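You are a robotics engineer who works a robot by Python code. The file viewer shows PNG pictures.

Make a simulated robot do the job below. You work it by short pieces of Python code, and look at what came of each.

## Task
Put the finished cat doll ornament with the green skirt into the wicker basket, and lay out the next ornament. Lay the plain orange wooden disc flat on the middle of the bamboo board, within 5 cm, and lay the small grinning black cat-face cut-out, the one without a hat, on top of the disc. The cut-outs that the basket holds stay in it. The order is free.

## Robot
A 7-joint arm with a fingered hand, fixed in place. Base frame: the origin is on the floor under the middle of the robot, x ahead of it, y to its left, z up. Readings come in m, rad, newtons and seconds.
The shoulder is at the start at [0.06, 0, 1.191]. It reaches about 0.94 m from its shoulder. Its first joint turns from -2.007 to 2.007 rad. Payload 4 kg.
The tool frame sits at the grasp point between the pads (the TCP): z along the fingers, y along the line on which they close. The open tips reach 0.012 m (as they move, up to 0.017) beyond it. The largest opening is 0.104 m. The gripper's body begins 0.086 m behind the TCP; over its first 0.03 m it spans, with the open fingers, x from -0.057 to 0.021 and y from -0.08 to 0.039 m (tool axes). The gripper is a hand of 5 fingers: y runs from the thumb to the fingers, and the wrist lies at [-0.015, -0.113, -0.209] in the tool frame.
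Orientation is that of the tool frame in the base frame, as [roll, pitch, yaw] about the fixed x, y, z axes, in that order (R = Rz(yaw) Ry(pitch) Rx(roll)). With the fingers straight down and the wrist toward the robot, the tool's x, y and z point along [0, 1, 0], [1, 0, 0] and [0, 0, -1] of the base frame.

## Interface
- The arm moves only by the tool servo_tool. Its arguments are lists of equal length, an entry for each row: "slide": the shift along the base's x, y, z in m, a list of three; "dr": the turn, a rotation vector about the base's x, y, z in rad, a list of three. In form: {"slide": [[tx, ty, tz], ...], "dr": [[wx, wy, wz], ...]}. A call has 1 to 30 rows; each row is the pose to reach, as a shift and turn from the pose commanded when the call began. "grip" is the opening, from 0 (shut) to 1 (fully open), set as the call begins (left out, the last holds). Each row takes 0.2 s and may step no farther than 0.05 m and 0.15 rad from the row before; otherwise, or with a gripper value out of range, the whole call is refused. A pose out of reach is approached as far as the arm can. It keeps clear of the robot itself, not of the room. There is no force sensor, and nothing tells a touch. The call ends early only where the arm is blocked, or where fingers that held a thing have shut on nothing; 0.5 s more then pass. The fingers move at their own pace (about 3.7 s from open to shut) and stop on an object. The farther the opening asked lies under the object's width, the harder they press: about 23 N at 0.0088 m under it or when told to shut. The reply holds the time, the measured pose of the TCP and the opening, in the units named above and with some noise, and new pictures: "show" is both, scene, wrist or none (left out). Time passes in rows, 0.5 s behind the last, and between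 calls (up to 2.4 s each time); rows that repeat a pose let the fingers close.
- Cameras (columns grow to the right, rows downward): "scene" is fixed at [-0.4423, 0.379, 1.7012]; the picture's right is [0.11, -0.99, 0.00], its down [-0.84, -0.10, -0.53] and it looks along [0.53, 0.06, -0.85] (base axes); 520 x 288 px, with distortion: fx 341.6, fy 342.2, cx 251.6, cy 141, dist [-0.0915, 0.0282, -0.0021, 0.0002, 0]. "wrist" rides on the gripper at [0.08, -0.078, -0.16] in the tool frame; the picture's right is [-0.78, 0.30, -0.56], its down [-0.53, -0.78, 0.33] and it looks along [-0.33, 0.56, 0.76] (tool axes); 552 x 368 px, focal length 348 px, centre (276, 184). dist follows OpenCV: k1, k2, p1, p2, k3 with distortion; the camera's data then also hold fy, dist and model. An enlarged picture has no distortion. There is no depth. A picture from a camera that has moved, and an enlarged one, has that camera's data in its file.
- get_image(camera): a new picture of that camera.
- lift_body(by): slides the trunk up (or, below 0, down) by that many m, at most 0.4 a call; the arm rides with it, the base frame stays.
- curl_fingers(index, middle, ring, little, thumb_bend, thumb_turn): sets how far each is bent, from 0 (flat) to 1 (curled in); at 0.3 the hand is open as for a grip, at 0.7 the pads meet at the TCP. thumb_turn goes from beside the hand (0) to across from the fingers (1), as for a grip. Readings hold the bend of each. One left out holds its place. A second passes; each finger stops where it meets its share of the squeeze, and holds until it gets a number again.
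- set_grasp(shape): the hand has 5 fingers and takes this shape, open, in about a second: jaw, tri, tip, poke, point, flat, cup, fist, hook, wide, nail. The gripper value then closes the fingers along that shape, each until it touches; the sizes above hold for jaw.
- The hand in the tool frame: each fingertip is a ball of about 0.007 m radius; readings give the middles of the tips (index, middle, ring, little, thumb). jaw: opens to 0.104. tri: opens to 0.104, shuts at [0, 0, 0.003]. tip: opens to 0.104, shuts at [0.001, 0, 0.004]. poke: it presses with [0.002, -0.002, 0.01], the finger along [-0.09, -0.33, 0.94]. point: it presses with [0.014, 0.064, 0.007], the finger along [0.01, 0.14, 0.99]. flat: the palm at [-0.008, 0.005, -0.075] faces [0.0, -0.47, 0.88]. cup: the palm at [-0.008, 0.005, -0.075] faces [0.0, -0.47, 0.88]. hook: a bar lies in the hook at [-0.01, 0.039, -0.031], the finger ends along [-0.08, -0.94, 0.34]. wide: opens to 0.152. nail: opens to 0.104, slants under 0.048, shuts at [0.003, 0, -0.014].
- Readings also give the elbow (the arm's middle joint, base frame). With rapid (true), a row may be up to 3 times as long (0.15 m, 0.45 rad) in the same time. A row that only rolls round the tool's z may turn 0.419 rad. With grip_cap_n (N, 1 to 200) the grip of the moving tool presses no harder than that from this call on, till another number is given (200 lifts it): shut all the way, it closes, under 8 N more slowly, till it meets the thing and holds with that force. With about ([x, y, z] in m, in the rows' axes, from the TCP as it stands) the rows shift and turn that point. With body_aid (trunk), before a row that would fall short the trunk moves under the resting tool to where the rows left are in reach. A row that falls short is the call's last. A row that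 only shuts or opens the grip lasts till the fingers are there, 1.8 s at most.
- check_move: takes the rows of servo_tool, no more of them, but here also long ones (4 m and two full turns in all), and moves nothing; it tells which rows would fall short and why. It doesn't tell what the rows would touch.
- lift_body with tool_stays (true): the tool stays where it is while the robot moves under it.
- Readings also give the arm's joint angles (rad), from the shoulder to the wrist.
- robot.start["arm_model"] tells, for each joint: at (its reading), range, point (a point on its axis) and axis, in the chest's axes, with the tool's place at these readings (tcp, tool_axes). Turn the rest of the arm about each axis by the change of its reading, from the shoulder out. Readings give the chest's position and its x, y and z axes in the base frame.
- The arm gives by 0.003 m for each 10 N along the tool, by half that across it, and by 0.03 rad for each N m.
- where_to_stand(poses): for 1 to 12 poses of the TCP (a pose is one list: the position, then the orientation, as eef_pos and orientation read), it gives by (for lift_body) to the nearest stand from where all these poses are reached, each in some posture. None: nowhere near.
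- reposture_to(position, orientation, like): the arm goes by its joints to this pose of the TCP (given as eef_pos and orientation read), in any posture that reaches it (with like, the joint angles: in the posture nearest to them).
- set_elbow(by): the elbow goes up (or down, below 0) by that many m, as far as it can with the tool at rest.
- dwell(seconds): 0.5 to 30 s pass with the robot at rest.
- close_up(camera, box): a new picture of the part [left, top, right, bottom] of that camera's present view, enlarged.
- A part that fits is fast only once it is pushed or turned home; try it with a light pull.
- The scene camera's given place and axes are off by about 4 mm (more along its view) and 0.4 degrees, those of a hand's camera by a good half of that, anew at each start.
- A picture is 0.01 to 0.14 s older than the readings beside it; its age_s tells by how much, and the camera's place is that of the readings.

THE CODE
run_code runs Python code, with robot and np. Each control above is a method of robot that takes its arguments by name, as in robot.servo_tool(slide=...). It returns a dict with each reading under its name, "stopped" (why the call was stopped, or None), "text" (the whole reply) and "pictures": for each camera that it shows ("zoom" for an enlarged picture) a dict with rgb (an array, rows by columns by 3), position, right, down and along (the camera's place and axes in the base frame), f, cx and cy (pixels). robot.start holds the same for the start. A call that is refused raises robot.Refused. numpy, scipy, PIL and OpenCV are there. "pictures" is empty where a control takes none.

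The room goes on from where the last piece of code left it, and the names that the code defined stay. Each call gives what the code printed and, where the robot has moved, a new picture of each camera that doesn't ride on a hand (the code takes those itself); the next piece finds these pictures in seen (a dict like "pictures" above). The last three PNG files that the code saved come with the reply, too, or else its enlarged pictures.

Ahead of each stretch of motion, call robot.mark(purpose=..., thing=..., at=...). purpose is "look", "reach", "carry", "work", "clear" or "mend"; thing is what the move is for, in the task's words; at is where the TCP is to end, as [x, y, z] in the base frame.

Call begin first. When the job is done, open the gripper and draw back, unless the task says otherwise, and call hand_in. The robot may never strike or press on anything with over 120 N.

Request:
begin()

```text
The code runs in /workdir/runs/start0.
clock: 0.0
eef_pos: [0.3101, 0.2215, 1.0573]
orientation: [-3.141, 0.001, 1.57]
finger_gap: 0.1039
shape: jaw
bend: [0.3, 0.3, 0.3, 0.3, 0.3, 0.97]
fingertips: [[0.0054, 0.0587, 0.0031], [-0.0108, 0.0576, 0.004], [-0.0282, 0.059, -0.0003], [-0.043, 0.0565, -0.0191], [-0.0001, -0.0591, 0.0019]]
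joint angles: [-0.885, 0.08, 0.103, 2.388, 2.007, -0.597, -1.208]
elbow: [0.0808, 0.0219, 1.5396]
trunk travel left (down, up): [-0.771, 0.219]
chest position: [0.0005, 0.001, 1.191]
chest axes: [[1.0, 0.0, -0.0004], [0.0, 1.0, -0.0012], [0.0004, 0.0012, 1.0]]
at 0 s; pictures: scene
```

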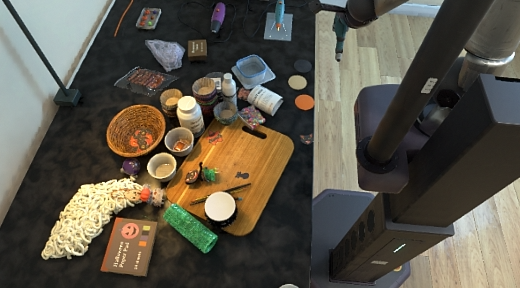

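```python
from PIL import Image
import json
print(robot.start.keys())
print(robot.start['arm_model'])
p=robot.start['pictures']['scene']
print({k:v for k,v in p.items() if k!='rgb'})
Image.fromarray(p['rgb']).resize((1560,864),Image.LANCZOS).save('s0.png')
r=robot.close_up(camera='scene',box=[150,100,330,240])
z=r['pictures']['zoom'];print({k:v for k,v in z.items() if k!='rgb'}, z['rgb'].shape)
Image.fromarray(z['rgb']).save('z0.png')
r=robot.get_image(camera='wrist')
w=r['pictures']['wrist'];print({k:v for k,v in w.items() if k!='rgb'})
Image.fromarray(w['rgb']).save('w0.png')
```

```text
dict_keys(['stopped', 'text', 'clock', 'eef_pos', 'orientation', 'finger_gap', 'shape', 'bend', 'fingertips', 'joint angles', 'elbow', 'trunk travel left (down, up)', 'chest position', 'chest axes', 'pictures', 'arm_model'])
{'at': [-0.88418, 0.07994, 0.1035, 2.38709, 2.00765, -0.5962, -1.20829], 'range': [[-1.95477, 1.95477], [-0.31416, 2.70526], [-2.56563, 2.56563], [0.03491, 2.6529], [-2.86234, 2.86234], [-2.00713, 2.00713], [-3.00197, 3.00197]], 'point': [[0.0595, -0.0013, -0.0999], [0.0595, -0.0014, 0.0001], [0.0648, 0.0049, 0.1048], [0.0771, 0.0198, 0.3491], [0.1151, 0.0787, 0.2617], [0.1958, 0.2039, 0.0761], [0.238, 0.2039, 0.0202]], 'axis': [[0.0004, 0.0012, -1.0], [-0.7734, 0.6339, 0.0004], [0.0502, 0.0606, 0.9969], [-0.8345, 0.5509, 0.0086], [0.3392, 0.5259, -0.7799], [0.7464, 0.3541, 0.5634], [0.6022, 0.001, -0.7984]], 'slides': [False, False, False, False, False, False, False], 'tcp': [0.3094, 0.2191, -0.1331], 'tool_axes': [[-0.0001, 1.0, 0.0012], [1.0, 0.0001, 0.0005], [0.0005, 0.0012, -1.0]]}
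{'position': array([-0.4423,  0.379 ,  1.7012]), 'right': array([ 0.1136, -0.9935,  0.    ]), 'down': array([-0.8406, -0.0961, -0.533 ]), 'along': array([ 0.5295,  0.0605, -0.8461]), 'f': 341.6, 'cx': 251.6, 'cy': 141.0, 'fy': 342.2, 'dist': array([-0.0915,  0.0282, -0.0021,  0.0002,  0.    ]), 'model': 'radial', 'age_s': 0.035}
{'position': array([-0.4423,  0.379 ,  1.7012]), 'right': array([ 0.1136, -0.9935,  0.    ]), 'down': array([-0.8406, -0.0961, -0.533 ]), 'along': array([ 0.5295,  0.0605, -0.8461]), 'f': 695.7, 'cx': 284.2, 'cy': 83.8, 'age_s': 0.035} (289, 520, 3)
{'position': array([0.2326, 0.3009, 1.2159]), 'right': array([ 0.2967, -0.7742,  0.559 ]), 'down': array([-0.7765, -0.5364, -0.3307]), 'along': array([ 0.5558, -0.336 , -0.7603]), 'f': 347.5, 'cx': 276.0, 'cy': 184.0, 'age_s': 0.019}
at 0 s; pictures: s0.png, z0.png, w0.png
```

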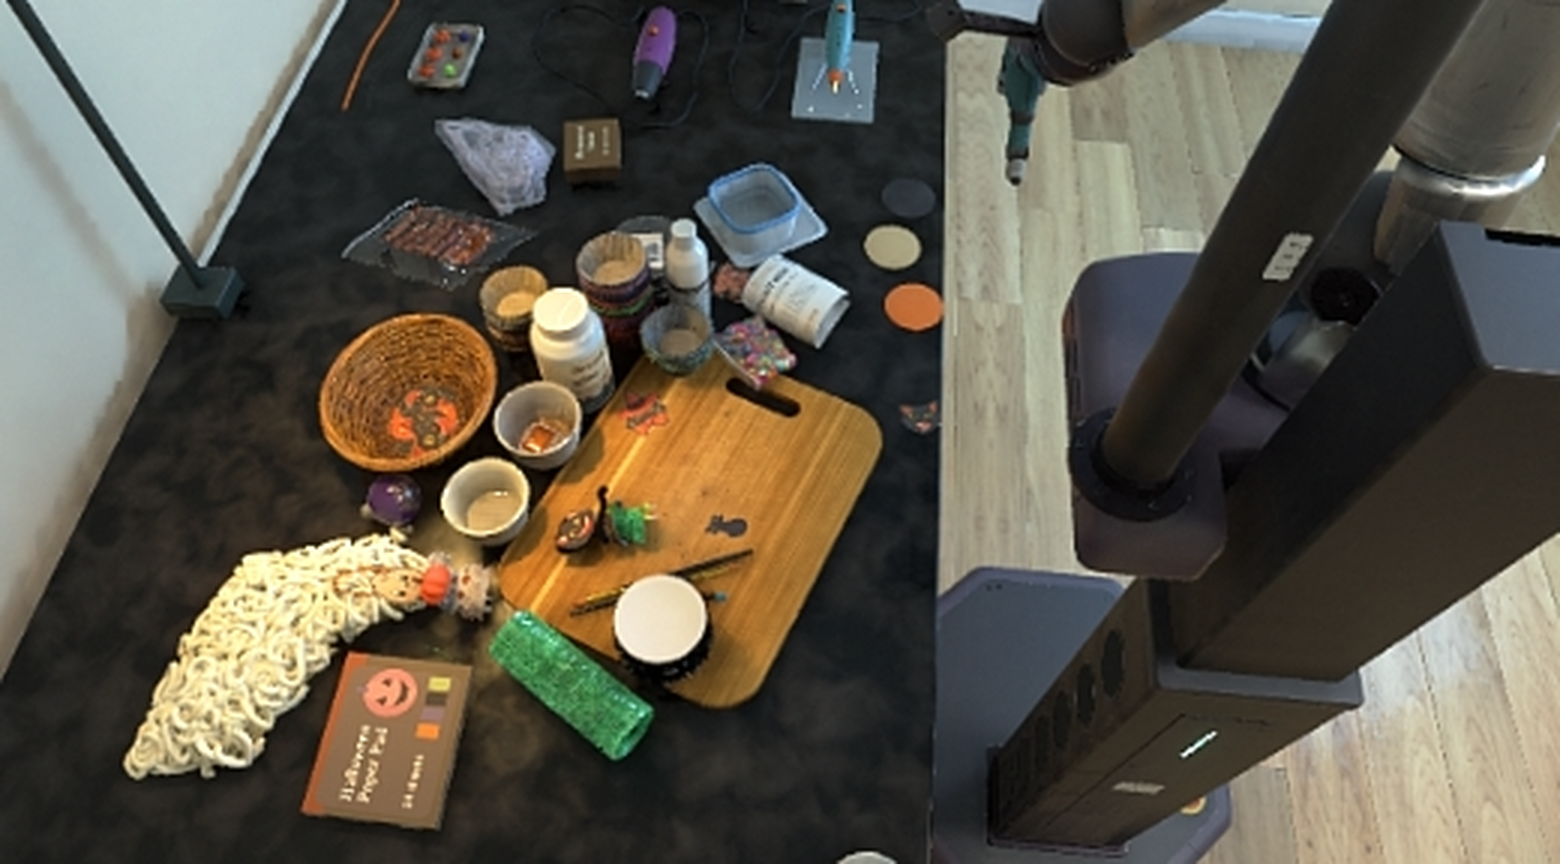

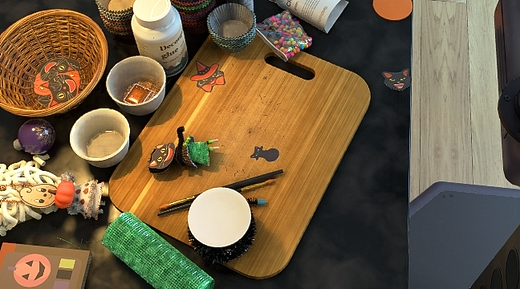

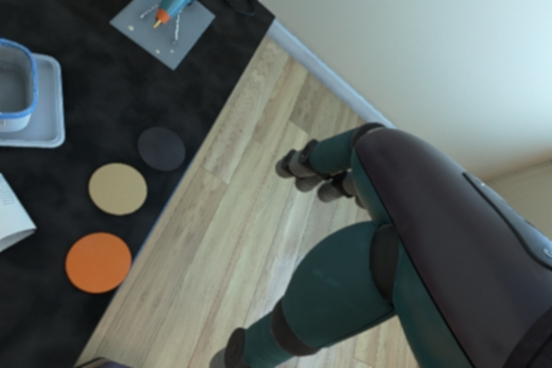

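```python
def zoom(cam,box,name,scale=2):
    r=robot.close_up(camera=cam,box=box)
    z=r['pictures']['zoom']
    im=Image.fromarray(z['rgb']); im=im.resize((im.width*scale,im.height*scale),Image.LANCZOS); im.save(name)
    print(name,z['rgb'].shape,{k:v for k,v in z.items() if k in('f','cx','cy')})
    return z
z_doll=zoom('scene',[175,150,245,190],'a.png')
z_edge=zoom('scene',[260,90,360,150],'b.png')
z_bask=zoom('scene',[90,100,190,162],'c.png')
W0=w; S0=p
```

```text
a.png (289, 520, 3) {'f': 2443.2, 'cx': 559.3, 'cy': -64.2}
b.png (289, 520, 3) {'f': 1632.4, 'cx': -22.0, 'cy': 245.1}
c.png (289, 520, 3) {'f': 1561.3, 'cx': 778.2, 'cy': 190.2}
at 0 s; pictures: a.png, b.png, c.png
```

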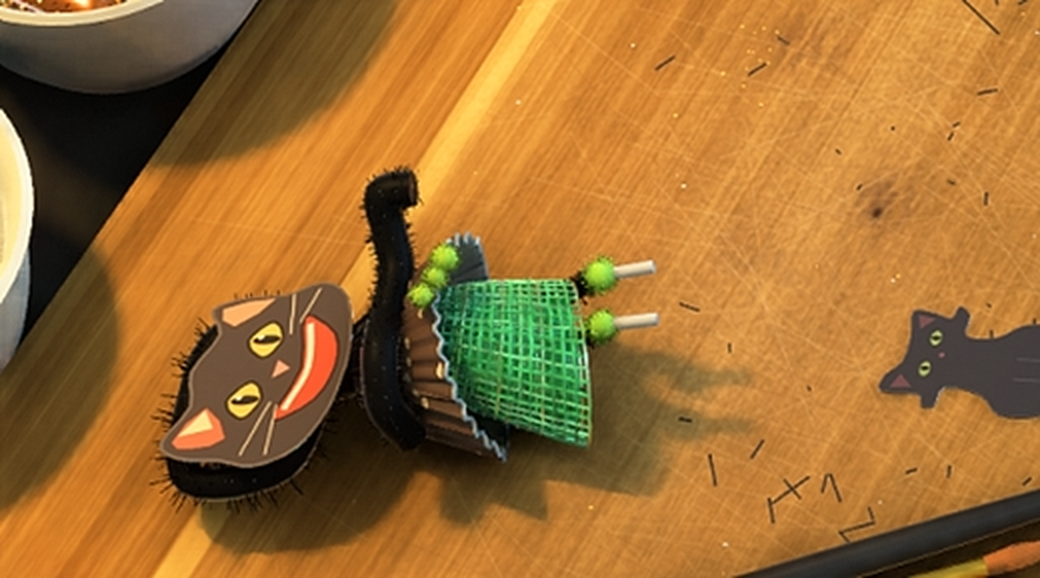

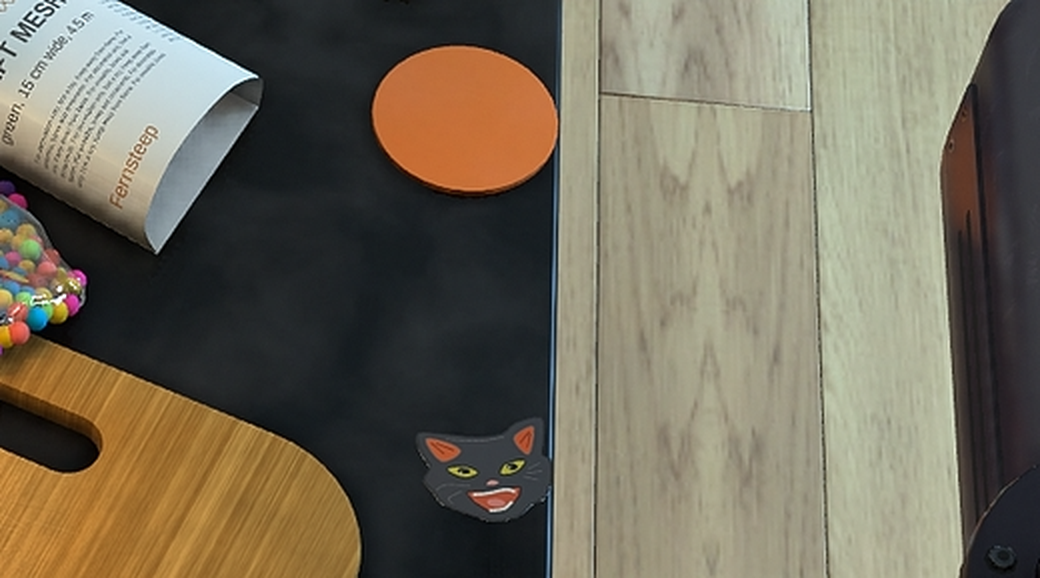

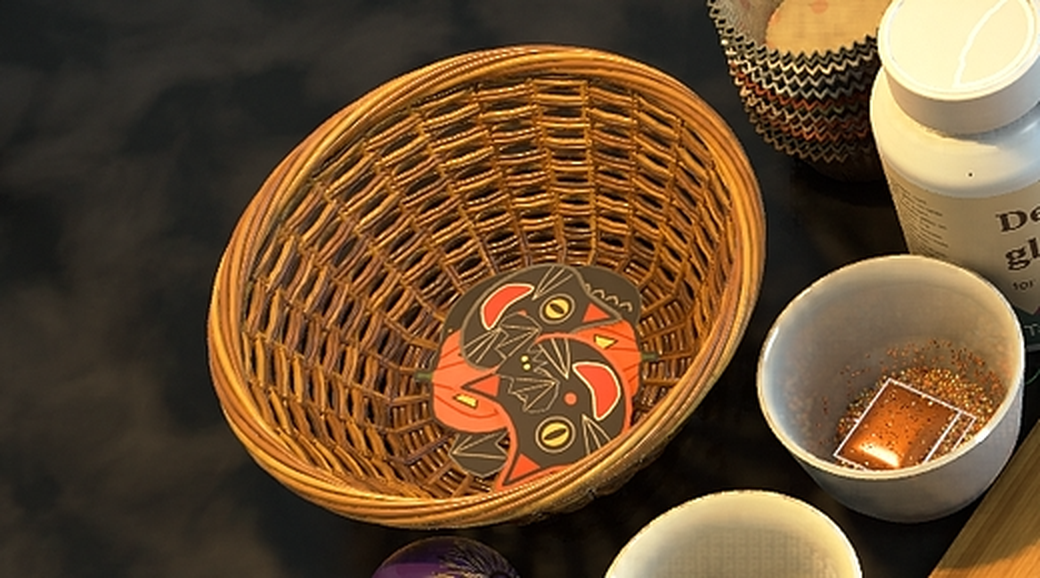

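```python
z_face=zoom('scene',[286,124,330,154],'a.png')
z_disc=zoom('scene',[280,55,335,115],'b.png')
z_wd=zoom('wrist',[30,110,240,310],'c.png')
```

```text
a.png (289, 520, 3) {'f': 3279.2, 'cx': -283.8, 'cy': 163.5}
b.png (289, 520, 3) {'f': 1625.2, 'cx': -8.0, 'cy': 412.1}
c.png (368, 552, 3) {'f': 639.4, 'cx': 507.8, 'cy': 136.2}
at 0 s; pictures: a.png, b.png, c.png
```

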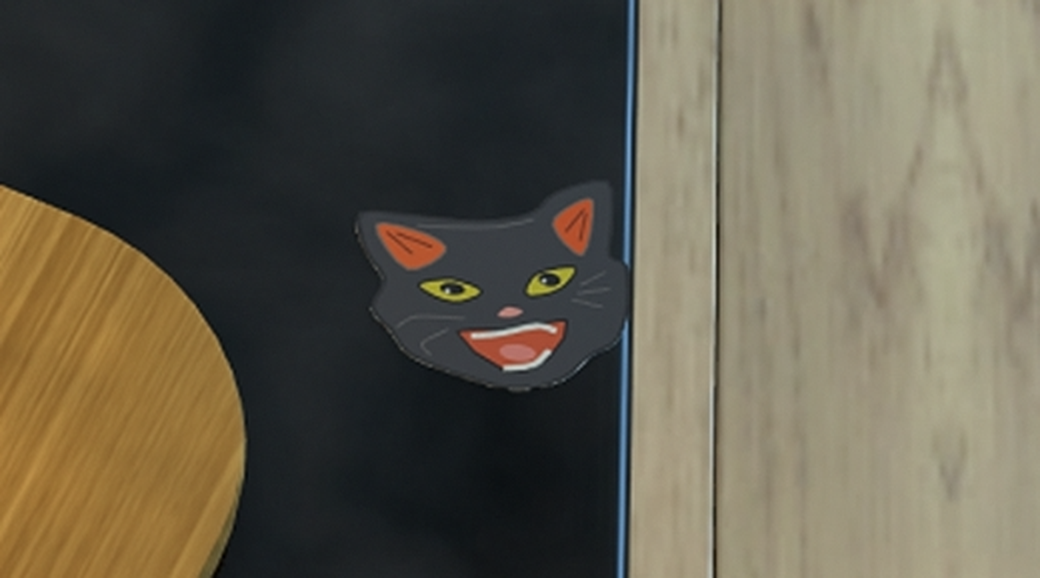

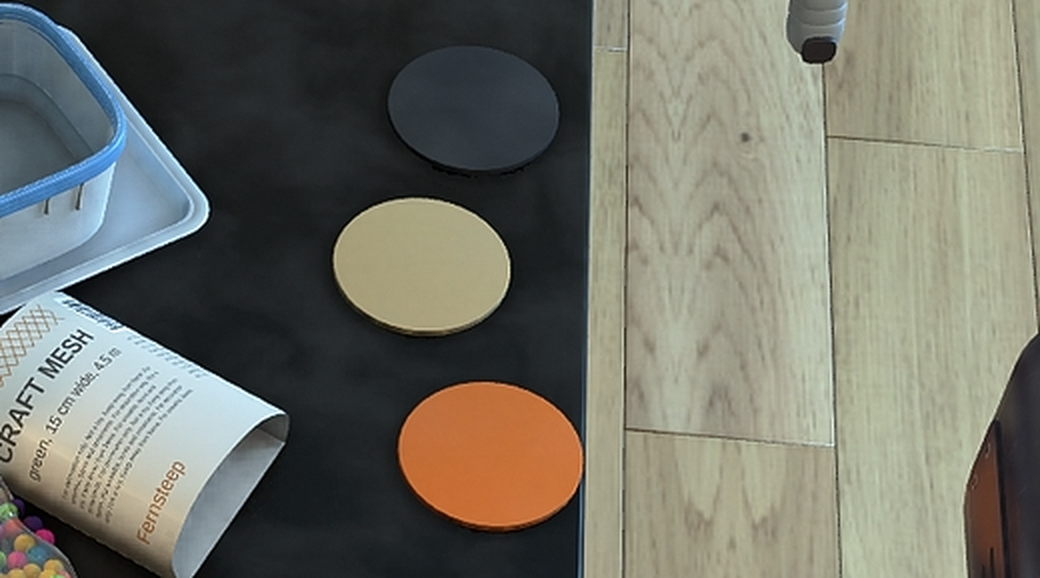

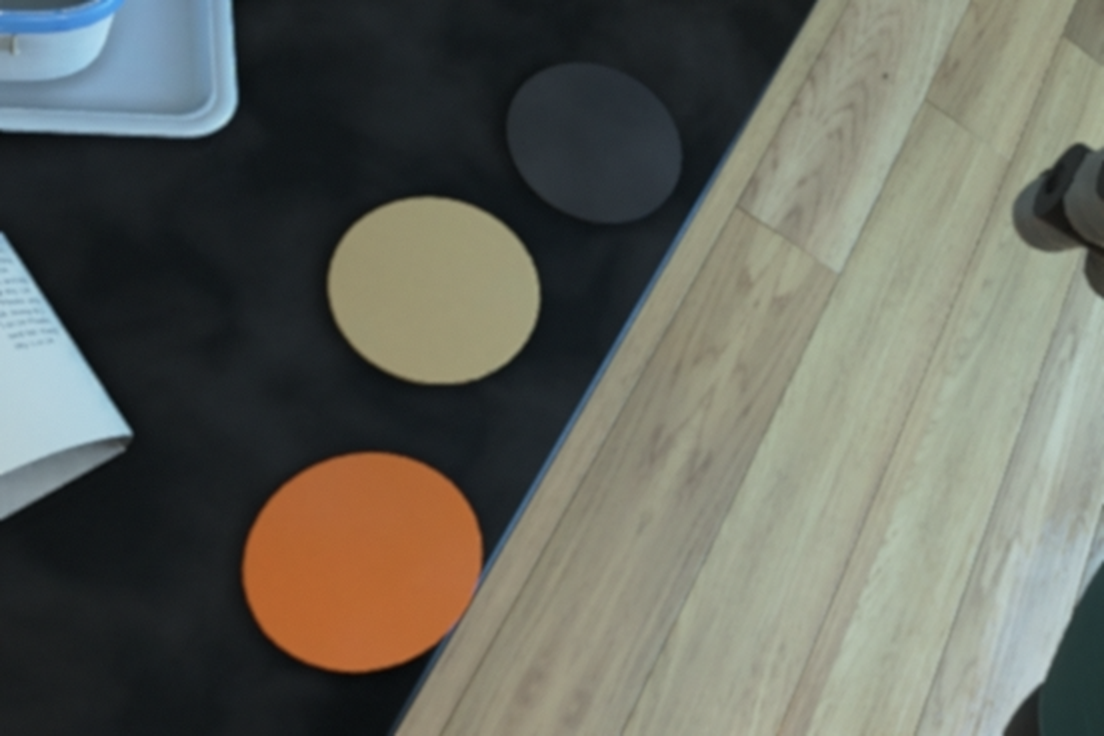

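```python
z_hat=zoom('scene',[190,115,260,155],'a.png')
z_board=zoom('scene',[150,105,310,245],'b.png',3)
z_near=zoom('scene',[150,170,280,260],'c.png')
```

```text
a.png (289, 520, 3) {'f': 2464.9, 'cx': 452.4, 'cy': 187.6}
b.png (289, 520, 3) {'f': 694.8, 'cx': 304.9, 'cy': 73.6}
c.png (289, 520, 3) {'f': 1067.8, 'cx': 377.0, 'cy': -90.9}
at 0 s; pictures: a.png, b.png, c.png
```

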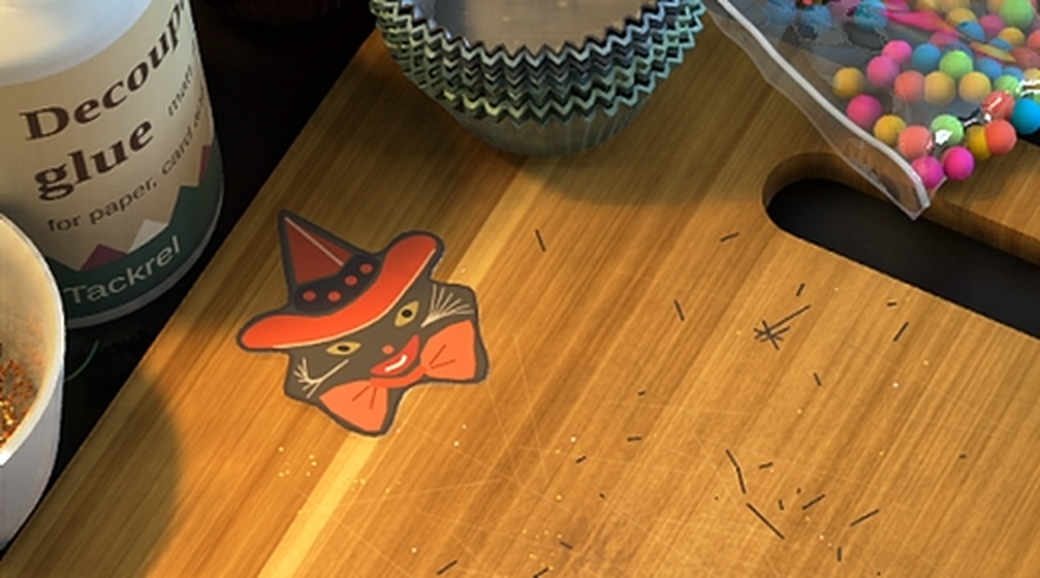

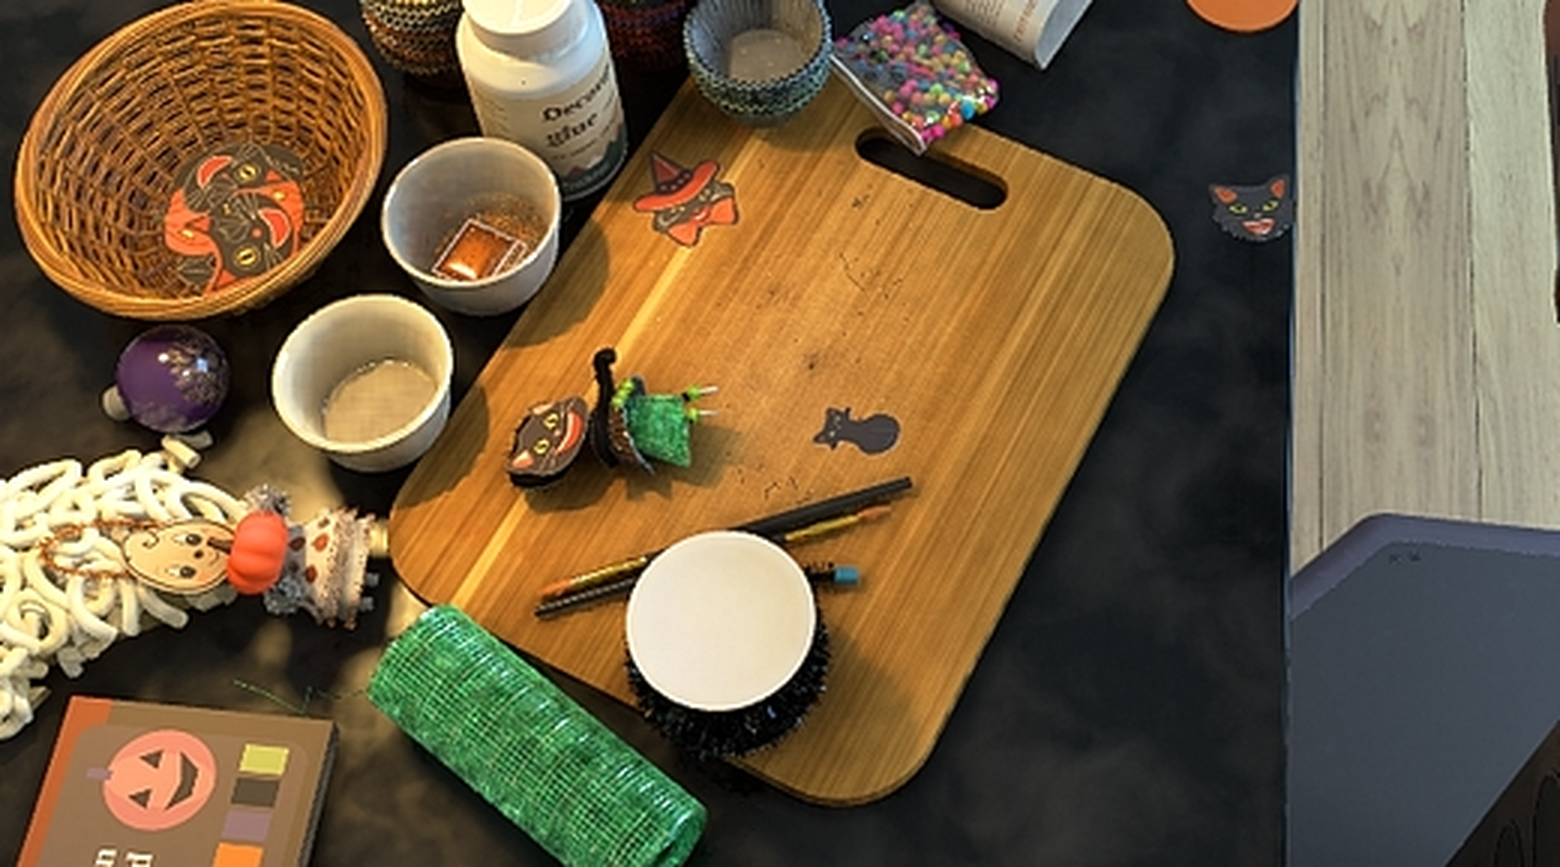

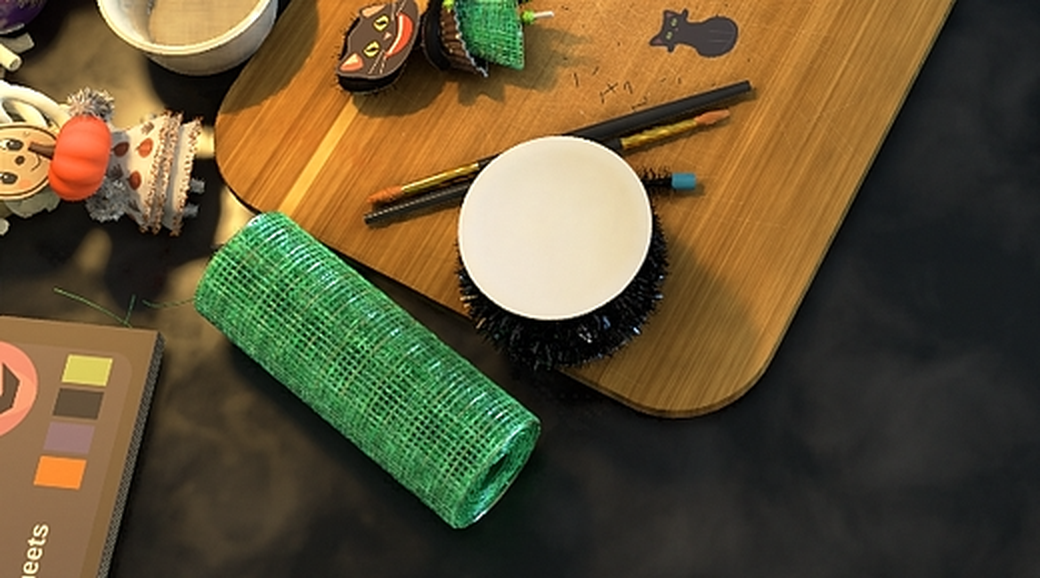

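```python
import cv2
from scipy.spatial.transform import Rotation as Rot
from scipy.optimize import least_squares
np.set_printoptions(precision=4,suppress=True,linewidth=150)
def ray(c,u,v):
    if 'dist' in c:
        K=np.array([[c['f'],0,c['cx']],[0,c.get('fy',c['f']),c['cy']],[0,0,1]])
        x,y=cv2.undistortPoints(np.array([[[u,v]]],float),K,np.array(c['dist']))[0,0]
    else:
        x,y=(u-c['cx'])/c['f'],(v-c['cy'])/c['f']
    d=c['right']*x+c['down']*y+c['along']
    return np.array(c['position']),d/np.linalg.norm(d)
def onz(c,u,v,z):
    o,d=ray(c,u,v); return o+d*(z-o[2])/d[2]
def proj(c,P):
    q=np.array(P)-c['position']; Z=q@c['along']; x=q@c['right']/Z; y=q@c['down']/Z
    if 'dist' in c:
        k1,k2,p1,p2,k3=c['dist']; r2=x*x+y*y; s=1+k1*r2+k2*r2*r2+k3*r2**3
        x,y=x*s+2*p1*x*y+p2*(r2+2*x*x), y*s+p1*(r2+2*y*y)+2*p2*x*y
    return np.array([c['cx']+c['f']*x,c['cy']+c.get('fy',c['f'])*y]).T
def tri(*rays):
    A=np.zeros((3,3));b=np.zeros(3)
    for o,d in rays:
        M=np.eye(3)-np.outer(d,d);A+=M;b+=M@o
    P=np.linalg.solve(A,b)
    return P,[float(np.linalg.norm(np.cross(P-o,d))) for o,d in rays]
def blob(c,seed,tol=35):
    im=c['rgb'].astype(float); col=im[int(seed[1])-2:int(seed[1])+3,int(seed[0])-2:int(seed[0])+3].reshape(-1,3).mean(0)
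    m=(np.linalg.norm(im-col,axis=2)<tol).astype(np.uint8)
    n,l=cv2.connectedComponents(m); m=(l==l[int(seed[1]),int(seed[0])]).astype(np.uint8)
    cs,_=cv2.findContours(m,cv2.RETR_EXTERNAL,cv2.CHAIN_APPROX_NONE)
    return max(cs,key=len)[:,0,:].astype(float)
def circ(P):
    A=np.c_[2*P[:,:2],np.ones(len(P))];s=np.linalg.lstsq(A,(P[:,:2]**2).sum(1),rcond=None)[0]
    return s[:2],np.sqrt(s[2]+s[0]**2+s[1]**2)
for nm,s1,s2,tol in [('orange',(245,227),(181,281),70),('tan',(211,132),(217,145),90),('dark',(236,54),(297,71),22)]:
    c1=blob(z_disc,s1,tol);c2=blob(z_wd,s2,tol)
    e1=cv2.fitEllipse(c1.astype(np.float32));e2=cv2.fitEllipse(c2.astype(np.float32))
    print(nm,e1,e2)
    print(tri(ray(z_disc,*e1[0]),ray(z_wd,*e2[0])))
    for zz in [0.74,0.75,0.76,0.77]:
        print(zz,circ(np.array([onz(z_disc,u,v,zz) for u,v in c1])),circ(np.array([onz(z_wd,u,v,zz) for u,v in c2])))
```

```text
orange ((245.0220947265625, 226.74058532714844), (70.55949401855469, 91.59255981445312), 99.74872589111328) ((181.09730529785156, 280.7445983886719), (106.33760833740234, 119.79598236083984), 70.92357635498047)
(array([0.3249, 0.2779, 0.7642]), [0.0018375763175343136, 0.0018375763175343732])
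0.74 (array([0.3453, 0.2772]), np.float64(0.03415822542259077)) (array([0.3313, 0.2737]), np.float64(0.0354767569977316))
0.75 (array([0.3371, 0.2783]), np.float64(0.033802854787734836)) (array([0.3293, 0.2743]), np.float64(0.03473129036613445))
0.76 (array([0.3289, 0.2793]), np.float64(0.033447484152877474)) (array([0.3272, 0.2749]), np.float64(0.03398582373453735))
0.77 (array([0.3207, 0.2804]), np.float64(0.03309211351801759)) (array([0.3251, 0.2754]), np.float64(0.0332403571029378))
tan ((210.5355682373047, 131.90875244140625), (65.11182403564453, 87.91423034667969), 97.73983764648438) ((216.6652069091797, 144.90115356445312), (91.40165710449219, 105.39759826660156), 103.607666015625)
(array([0.4152, 0.3068, 0.7631]), [0.0018832315339663431, 0.0018832315339663065])
0.74 (array([0.4372, 0.307 ]), np.float64(0.0341456661328776)) (array([0.4256, 0.3043]), np.float64(0.035554281801646374))
0.75 (array([0.428 , 0.3078]), np.float64(0.033790426160625615)) (array([0.4215, 0.3042]), np.float64(0.03480718615546634))
0.76 (array([0.4189, 0.3085]), np.float64(0.03343518618837006)) (array([0.4175, 0.3042]), np.float64(0.03406009050928918))
0.77 (array([0.4097, 0.3093]), np.float64(0.03307994621612089)) (array([0.4134, 0.3041]), np.float64(0.033312994863112816))
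dark ((236.33901977539062, 53.452606201171875), (60.84159469604492, 84.54519653320312), 97.63542175292969) ((297.01519775390625, 70.81275177001953), (74.63373565673828, 90.97614288330078), 121.95384216308594)
(array([0.5003, 0.2899, 0.7628]), [0.0019539777503279495, 0.00195397775032802])
0.74 (array([0.5241, 0.2898]), np.float64(0.03410500752897438)) (array([0.5147, 0.2866]), np.float64(0.03532641770483898))
0.75 (array([0.5141, 0.2907]), np.float64(0.033750190555098696)) (array([0.5088, 0.2869]), np.float64(0.03458411012541451))
0.76 (array([0.504 , 0.2916]), np.float64(0.03339537358122459)) (array([0.5029, 0.2872]), np.float64(0.03384180254599295))
0.77 (array([0.494 , 0.2926]), np.float64(0.033040556607347484)) (array([0.4969, 0.2875]), np.float64(0.03309949496656211))
at 0 s; pictures: none, as the robot has not moved
```

```python
from PIL import ImageDraw
def ortho(c,z,x0,x1,y0,y1,res,name=None,grid=0.05,pts=()):
    # picture: up = +x, right = -y
    xs=np.arange(x1,x0,-res); ys=np.arange(y1,y0,-res)
    X,Y=np.meshgrid(xs,ys,indexing='ij'); P=np.stack([X,Y,np.full_like(X,z)],-1).reshape(-1,3)
    uv=proj(c,P).reshape(len(xs),len(ys),2).astype(np.float32)
    im=cv2.remap(c['rgb'],uv[...,0],uv[...,1],cv2.INTER_CUBIC)
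    I=Image.fromarray(im);d=ImageDraw.Draw(I,'RGBA')
    for gx in np.arange(np.ceil(x0/grid)*grid,x1,grid):
        r=(x1-gx)/res;d.line([(0,r),(I.width,r)],fill=(0,255,255,70));d.text((2,r),'x%.3f'%gx,fill=(0,255,255,255))
    for gy in np.arange(np.ceil(y0/grid)*grid,y1,grid):
        r=(y1-gy)/res;d.line([(r,0),(r,I.height)],fill=(0,255,255,70));d.text((r+2,2),'y%.3f'%gy,fill=(0,255,255,255))
    for q in pts:
        cx,cy=(y1-q[1])/res,(x1-q[0])/res; rr=(q[2]/res if len(q)>2 else 3)
        d.ellipse([cx-rr,cy-rr,cx+rr,cy+rr],outline=(255,0,255,255))
    if name:I.save(name)
    return I
ortho(z_board,0.775,-0.18,0.34,0.2,0.9,0.0005,'a.png')
ortho(z_face,0.761,0.14,0.24,0.21,0.33,0.000125,'b.png',0.01)
ortho(z_doll,0.80,-0.02,0.12,0.48,0.66,0.0002,'c.png',0.01)
```

```text
at 0 s; pictures: a.png, b.png, c.png
```

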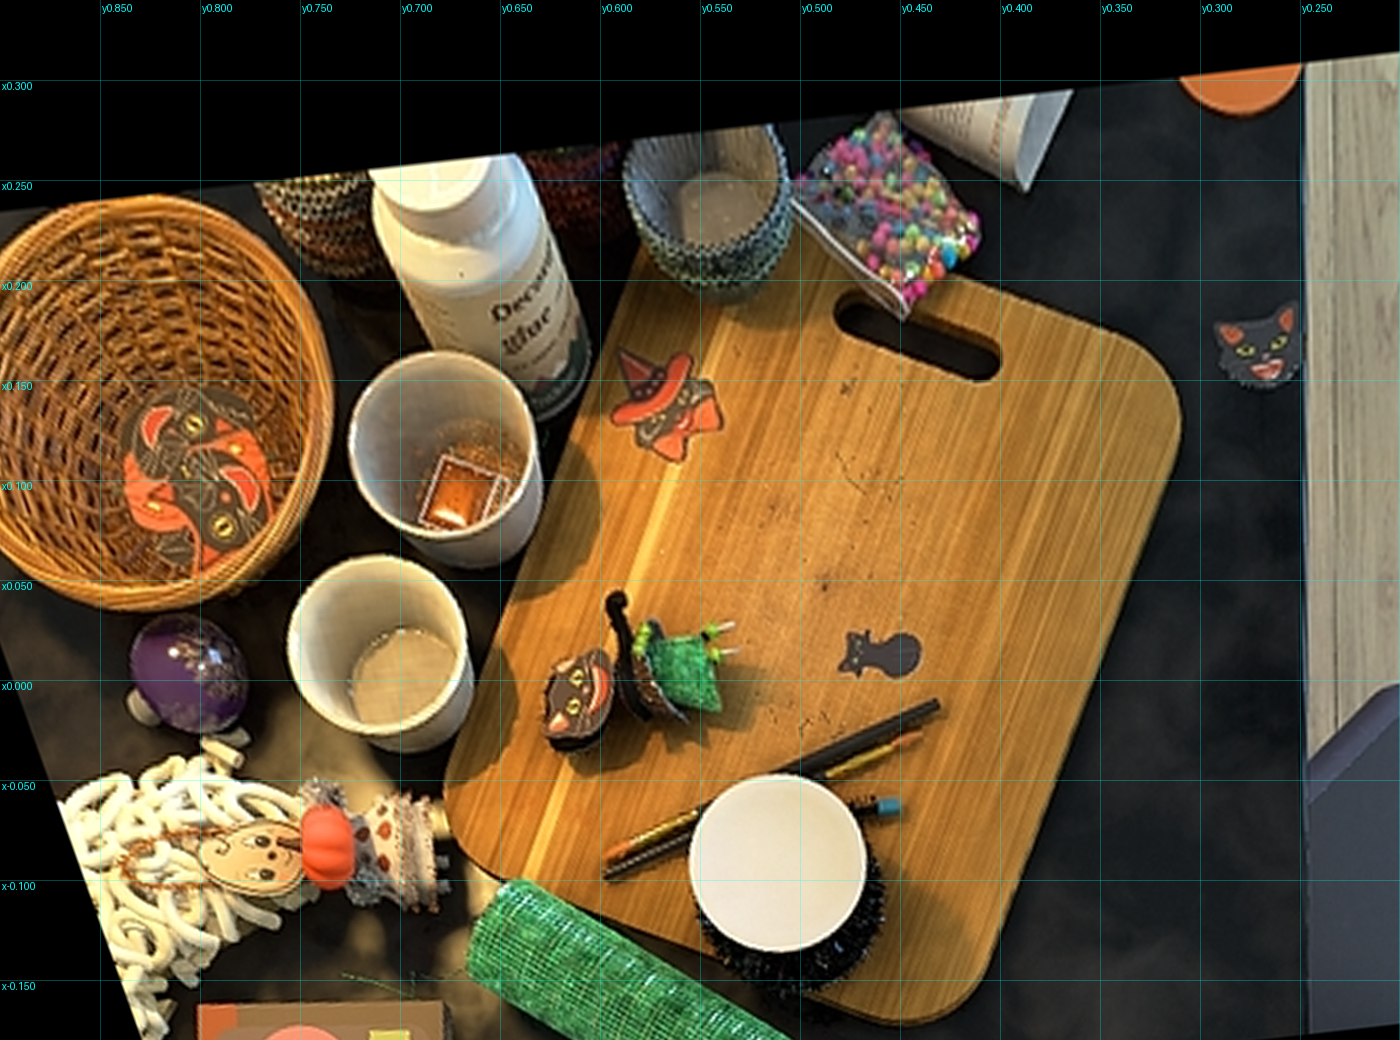

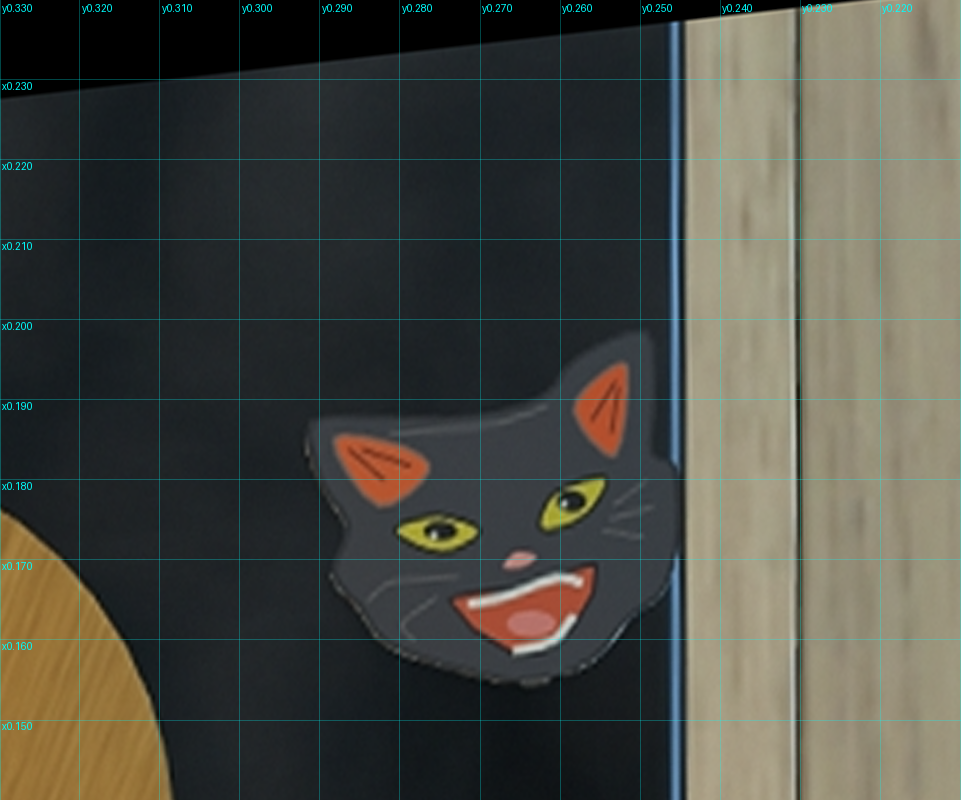

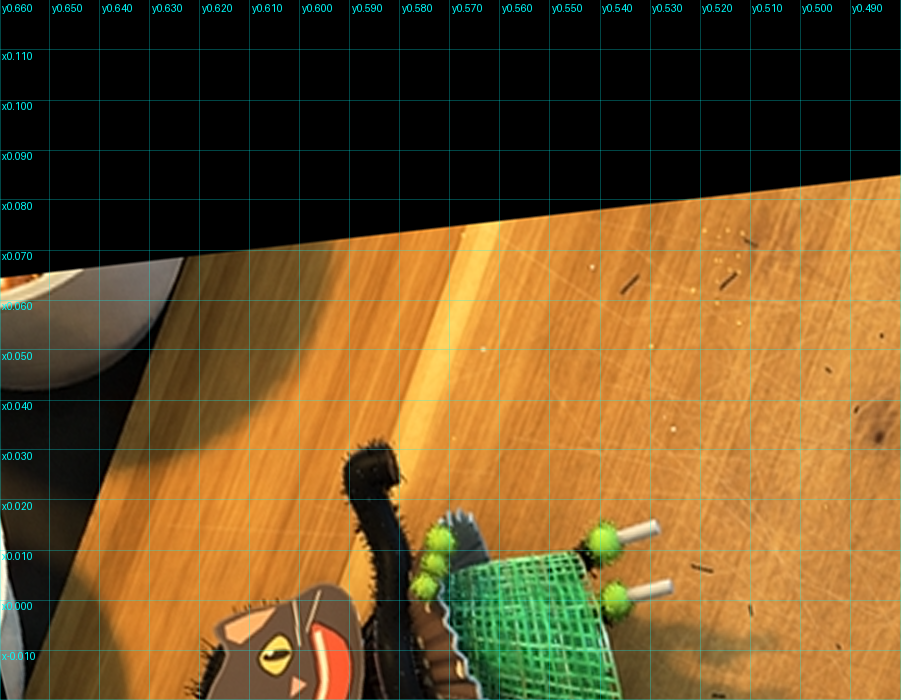

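```python
z1=zoom('scene',[315,25,365,68],'a.png')
z2=zoom('wrist',[265,125,385,215],'b.png')
z3=zoom('scene',[292,92,318,113],'c.png',3)
```

```text
a.png (289, 520, 3) {'f': 2214.5, 'cx': -321.3, 'cy': 763.5}
b.png (368, 552, 3) {'f': 1420.8, 'cx': 75.6, 'cy': 241.2}
c.png (289, 520, 3) {'f': 4670.9, 'cx': -472.7, 'cy': 671.2}
at 0 s; pictures: a.png, b.png, c.png
```

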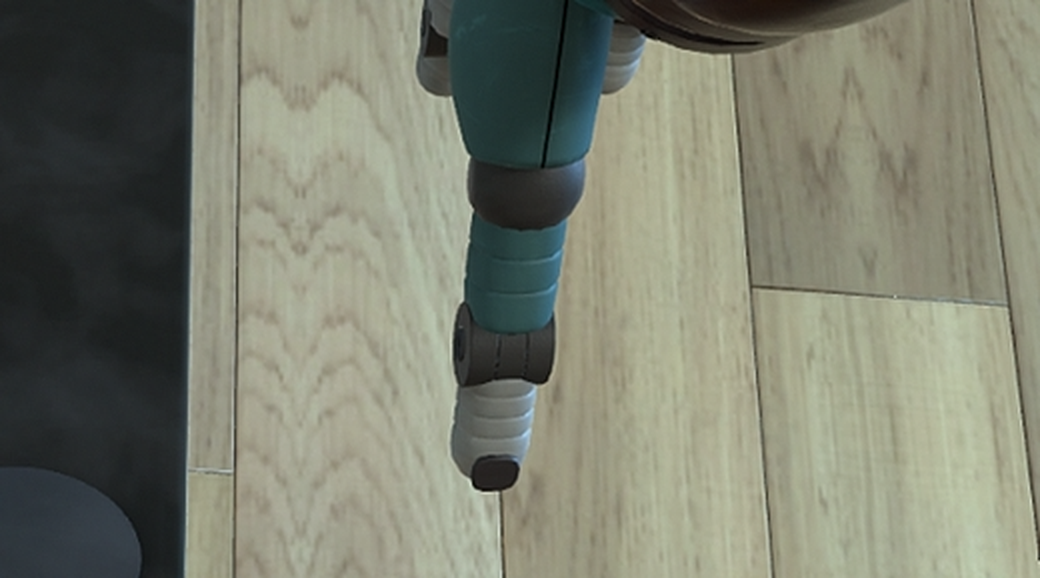

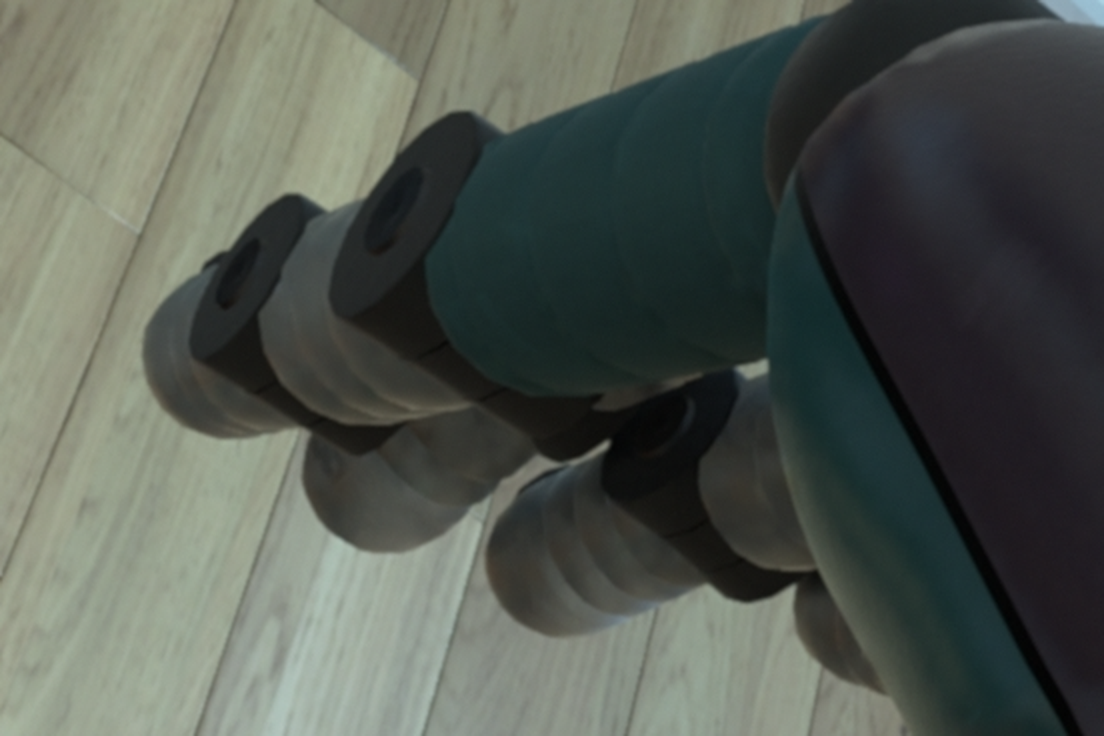

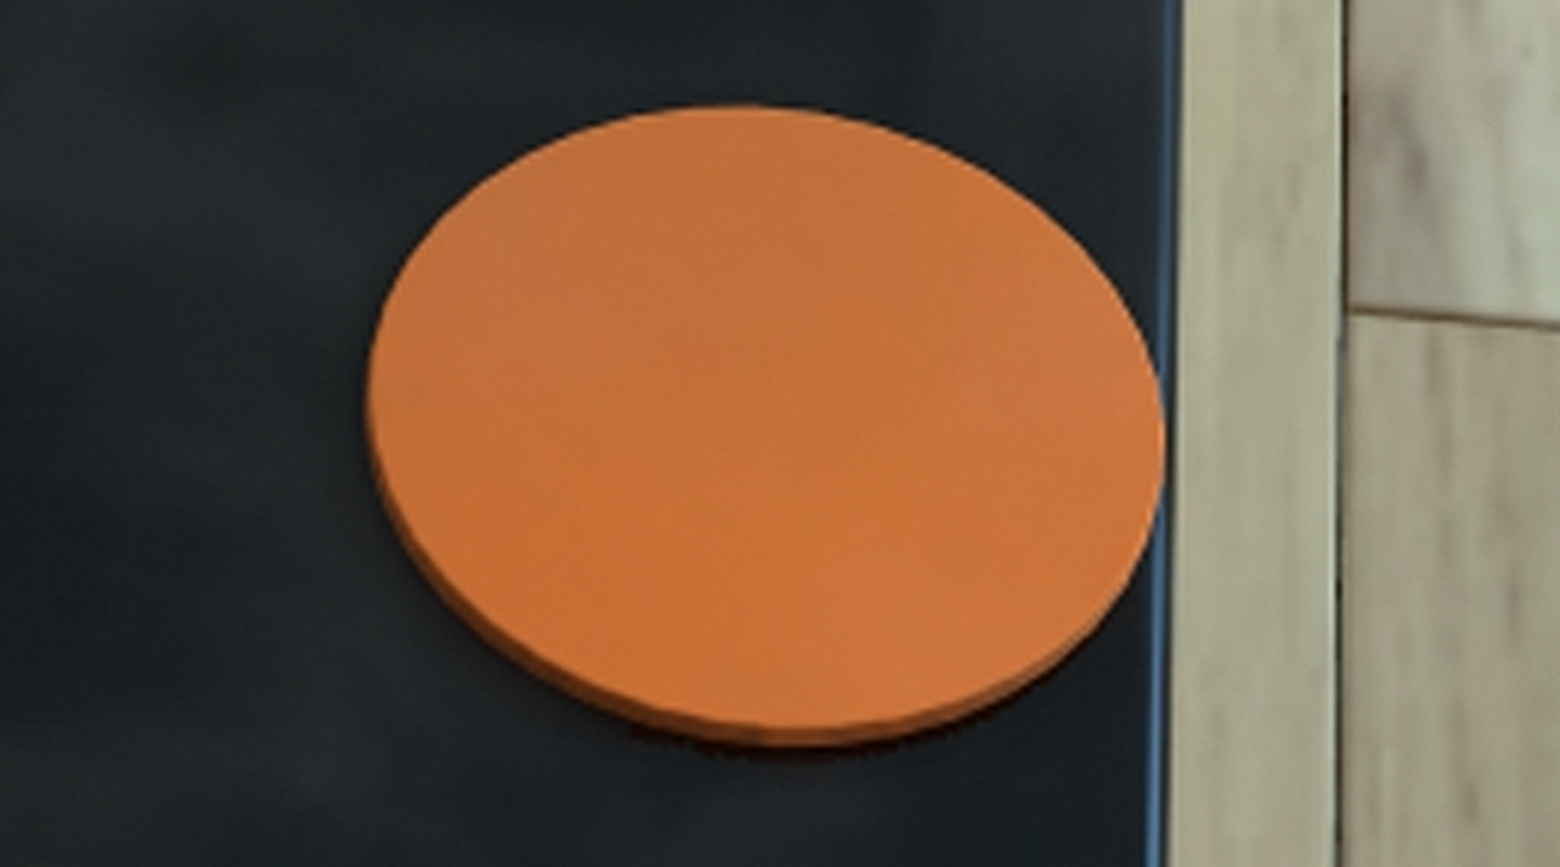

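```python
AM=robot.start['arm_model']
q0=np.array(AM['at']);PT=np.array(AM['point']);AX=np.array(AM['axis']);AX/=np.linalg.norm(AX,axis=1)[:,None]
RNG=np.array(AM['range'])
def fk(q,h=1.191):
    R=np.eye(3);t=np.zeros(3);pts=[]
    for i in range(7):
        pts.append(R@PT[i]+t)
        Ri=Rot.from_rotvec(AX[i]*(q[i]-q0[i])).as_matrix()
        t=t+R@(PT[i]-Ri@PT[i]);R=R@Ri
    off=np.array([0.0005,0.001,h])
    return R@np.array(AM['tcp'])+t+off, R@np.array(AM['tool_axes']).T, np.array(pts)+off
def Rp(p,yaw=0):
    p=np.radians(p)
    return Rot.from_euler('z',yaw,degrees=True).as_matrix()@np.array([[1,0,0],[0,-np.sin(p),-np.cos(p)],[0,np.cos(p),-np.sin(p)]]).T
def rpy(R): return Rot.from_matrix(R).as_euler('xyz').tolist()
def Rof(r): return Rot.from_euler('xyz',r['orientation']).as_matrix()
CP=np.array([0.310,0.2215,1.0575]);CR=np.array([[0,1,0],[1,0,0],[0,0,-1.]]).T
def rows(poses):
    return dict(slide=[(np.array(P)-CP).tolist() for P,R in poses],dr=[Rot.from_matrix(R@CR.T).as_rotvec().tolist() for P,R in poses])
def chk(poses):
    r=robot.check_move(**rows(poses));print(r['text']);return r
r=chk([([0.327,0.23,0.86],Rp(45)),([0.327,0.245,0.75],Rp(35)),([0.327,0.23,0.775],Rp(12))])
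print(r.keys())
for P,R in [([0.327,0.245,0.75],Rp(35)),([0.327,0.23,0.775],Rp(12)),([0.175,0.245,0.75],Rp(35)),([0.175,0.23,0.77],Rp(12)),([0.065,0.46,0.80],Rp(40)),([0.065,0.46,0.79],Rp(75)),([0,0.56,0.79],Rp(90,-72)),([0,0.56,0.79],Rp(90,108)),([0.11,0.79,0.79],Rp(90,-72)),([0.11,0.79,0.79],Rp(90,108))]:
    print(P,robot.where_to_stand(poses=[list(P)+rpy(R)])['text'])
```

```text
every row is in reach
fingertips at the last pose, as now bent (base frame): [[0.333, 0.22, 0.718], [0.316, 0.221, 0.717], [0.299, 0.217, 0.718], [0.284, 0.198, 0.723], [0.327, 0.243, 0.833]]
dict_keys(['stopped', 'text', 'every row is in reach', 'fingertips at the last pose, as now bent (base frame)', 'pictures'])
[0.327, 0.245, 0.75] by: 0.0
[0.327, 0.23, 0.775] by: 0.0
[0.175, 0.245, 0.75] by: 0.1
[0.175, 0.23, 0.77] by: 0.0
[0.065, 0.46, 0.8] by: 0.0
[0.065, 0.46, 0.79] by: 0.0
[0, 0.56, 0.79] by: -0.2
[0, 0.56, 0.79] by: -0.1
[0.11, 0.79, 0.79] by: None
[0.11, 0.79, 0.79] by: None
at 0 s; pictures: scene
```

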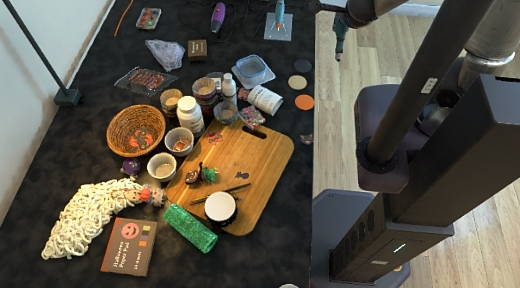

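```python
def ik_all(P,R,h=1.191,n=60,seed=0):
    rng=np.random.default_rng(seed);out=[]
    for k in range(n):
        qi=rng.uniform(RNG[:,0],RNG[:,1])
        def f(q):
            p,r,_=fk(q,h);return np.r_[(p-P),0.3*Rot.from_matrix(r@R.T).as_rotvec()]
        s=least_squares(f,qi,bounds=(RNG[:,0],RNG[:,1]),max_nfev=60)
        if s.cost<1e-8: out.append(s.x)
    return out
def track(q,poses,h=1.191,n=20):
    q=np.array(q,float)
    for P,R in poses:
        p0,r0,_=fk(q,h);rv=Rot.from_matrix(R@r0.T).as_rotvec()
        for s in np.linspace(0,1,n+1)[1:]:
            Pt=p0+s*(np.array(P)-p0);Rt=Rot.from_rotvec(s*rv).as_matrix()@r0
            for it in range(5):
                p,r,_=fk(q,h);e=np.r_[Pt-p,Rot.from_matrix(Rt@r.T).as_rotvec()]
                J=np.zeros((6,7))
                for j in range(7):
                    dq=q.copy();dq[j]+=1e-5;p2,r2,_=fk(dq,h);J[:,j]=np.r_[p2-p,Rot.from_matrix(r2@r.T).as_rotvec()]/1e-5
                q=np.clip(q+np.linalg.pinv(J,1e-3)@e,RNG[:,0],RNG[:,1])
        p,r,pts=fk(q,h);print(np.round(P,3),'q',np.round(q,2),'elbow',np.round(pts[3],2),'wrist',np.round(pts[5],2),'err %.4f'%np.linalg.norm(p-P))
    return q
path=[([0.327,0.23,0.86],Rp(45)),([0.327,0.245,0.75],Rp(35)),([0.327,0.23,0.775],Rp(12)),([0.31,0.25,0.85],Rp(25)),([0.065,0.46,0.84],Rp(40)),([0.065,0.46,0.79],Rp(60)),([0.08,0.42,0.84],Rp(60)),([0.175,0.24,0.82],Rp(35)),([0.175,0.245,0.745],Rp(35)),([0.175,0.228,0.745],Rp(35)),([0.175,0.23,0.77],Rp(12)),([0.175,0.24,0.83],Rp(25)),([0.065,0.47,0.81],Rp(40))]
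q=track(q0,path)
r=chk(path)
```

```text
[0.327 0.23  0.86 ] q [-0.37  0.82  0.21  2.2   2.68 -0.07 -0.6 ] elbow [0.3  0.09 1.43] wrist [0.31 0.16 1.09] err 0.0000
[0.327 0.245 0.75 ] q [-0.33  1.24  0.16  2.04  2.6   0.28 -0.67] elbow [0.37 0.11 1.31] wrist [0.31 0.14 0.96] err 0.0000
[0.327 0.23  0.775] q [ 0.21  1.41  0.33  2.04  2.01  0.42 -0.64] elbow [ 0.4  -0.07  1.25] wrist [0.31 0.05 0.93] err 0.0000
[0.31 0.25 0.85] q [-0.09  1.02  0.33  2.26  2.44  0.3  -0.63] elbow [0.36 0.03 1.38] wrist [0.3  0.11 1.04] err 0.0000
[0.065 0.46  0.84 ] q [-1.59  0.94  0.01  1.94  2.86 -0.04  0.3 ] elbow [0.05 0.28 1.4 ] wrist [0.05 0.37 1.06] err 0.0000
[0.065 0.46  0.79 ] q [-1.47  1.12  0.16  1.62  2.86 -0.55  0.23] elbow [0.09 0.31 1.35] wrist [0.05 0.45 1.03] err 0.0000
[0.08 0.42 0.84] q [-1.42  0.94  0.17  1.82  2.86 -0.53  0.21] elbow [0.1  0.28 1.4 ] wrist [0.06 0.41 1.08] err 0.0000
[0.175 0.24  0.82 ] q [-1.24  1.13 -0.24  2.47  2.67  0.81 -0.01] elbow [0.16 0.3  1.34] wrist [0.16 0.13 1.03] err 0.0000
[0.175 0.245 0.745] q [-1.25  1.39 -0.2   2.29  2.76  0.88 -0.03] elbow [0.17 0.33 1.25] wrist [0.16 0.14 0.96] err 0.0000
[0.175 0.228 0.745] q [-1.24  1.43 -0.21  2.31  2.75  0.94 -0.05] elbow [0.17 0.33 1.24] wrist [0.16 0.12 0.96] err 0.0000
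[0.175 0.23  0.77 ] q [-1.07  1.68 -0.25  2.29  2.65  1.56 -0.2 ] elbow [0.23 0.3  1.15] wrist [0.16 0.05 0.92] err 0.0000
[0.175 0.24  0.83 ] q [-1.21  1.26 -0.29  2.5   2.65  1.15 -0.05] elbow [0.18 0.31 1.3 ] wrist [0.16 0.1  1.02] err 0.0000
[0.065 0.47  0.81 ] q [-1.6   1.03 -0.    1.87  2.86 -0.01  0.31] elbow [0.05 0.3  1.37] wrist [0.05 0.38 1.03] err 0.0000
would fall short: row 8, 9, 10, 11, 12, 13 (row 8: the arm would meet the robot's body; short by 0.066 m and 0.157 rad; another posture of the arm reaches the last pose; with body_aid the robot looks for a place from which the rows are in reach)
fingertips at the last pose, as now bent (base frame): [[0.071, 0.434, 0.764], [0.054, 0.434, 0.763], [0.037, 0.431, 0.765], [0.022, 0.418, 0.779], [0.065, 0.508, 0.854]]
at 0 s; pictures: scene
```

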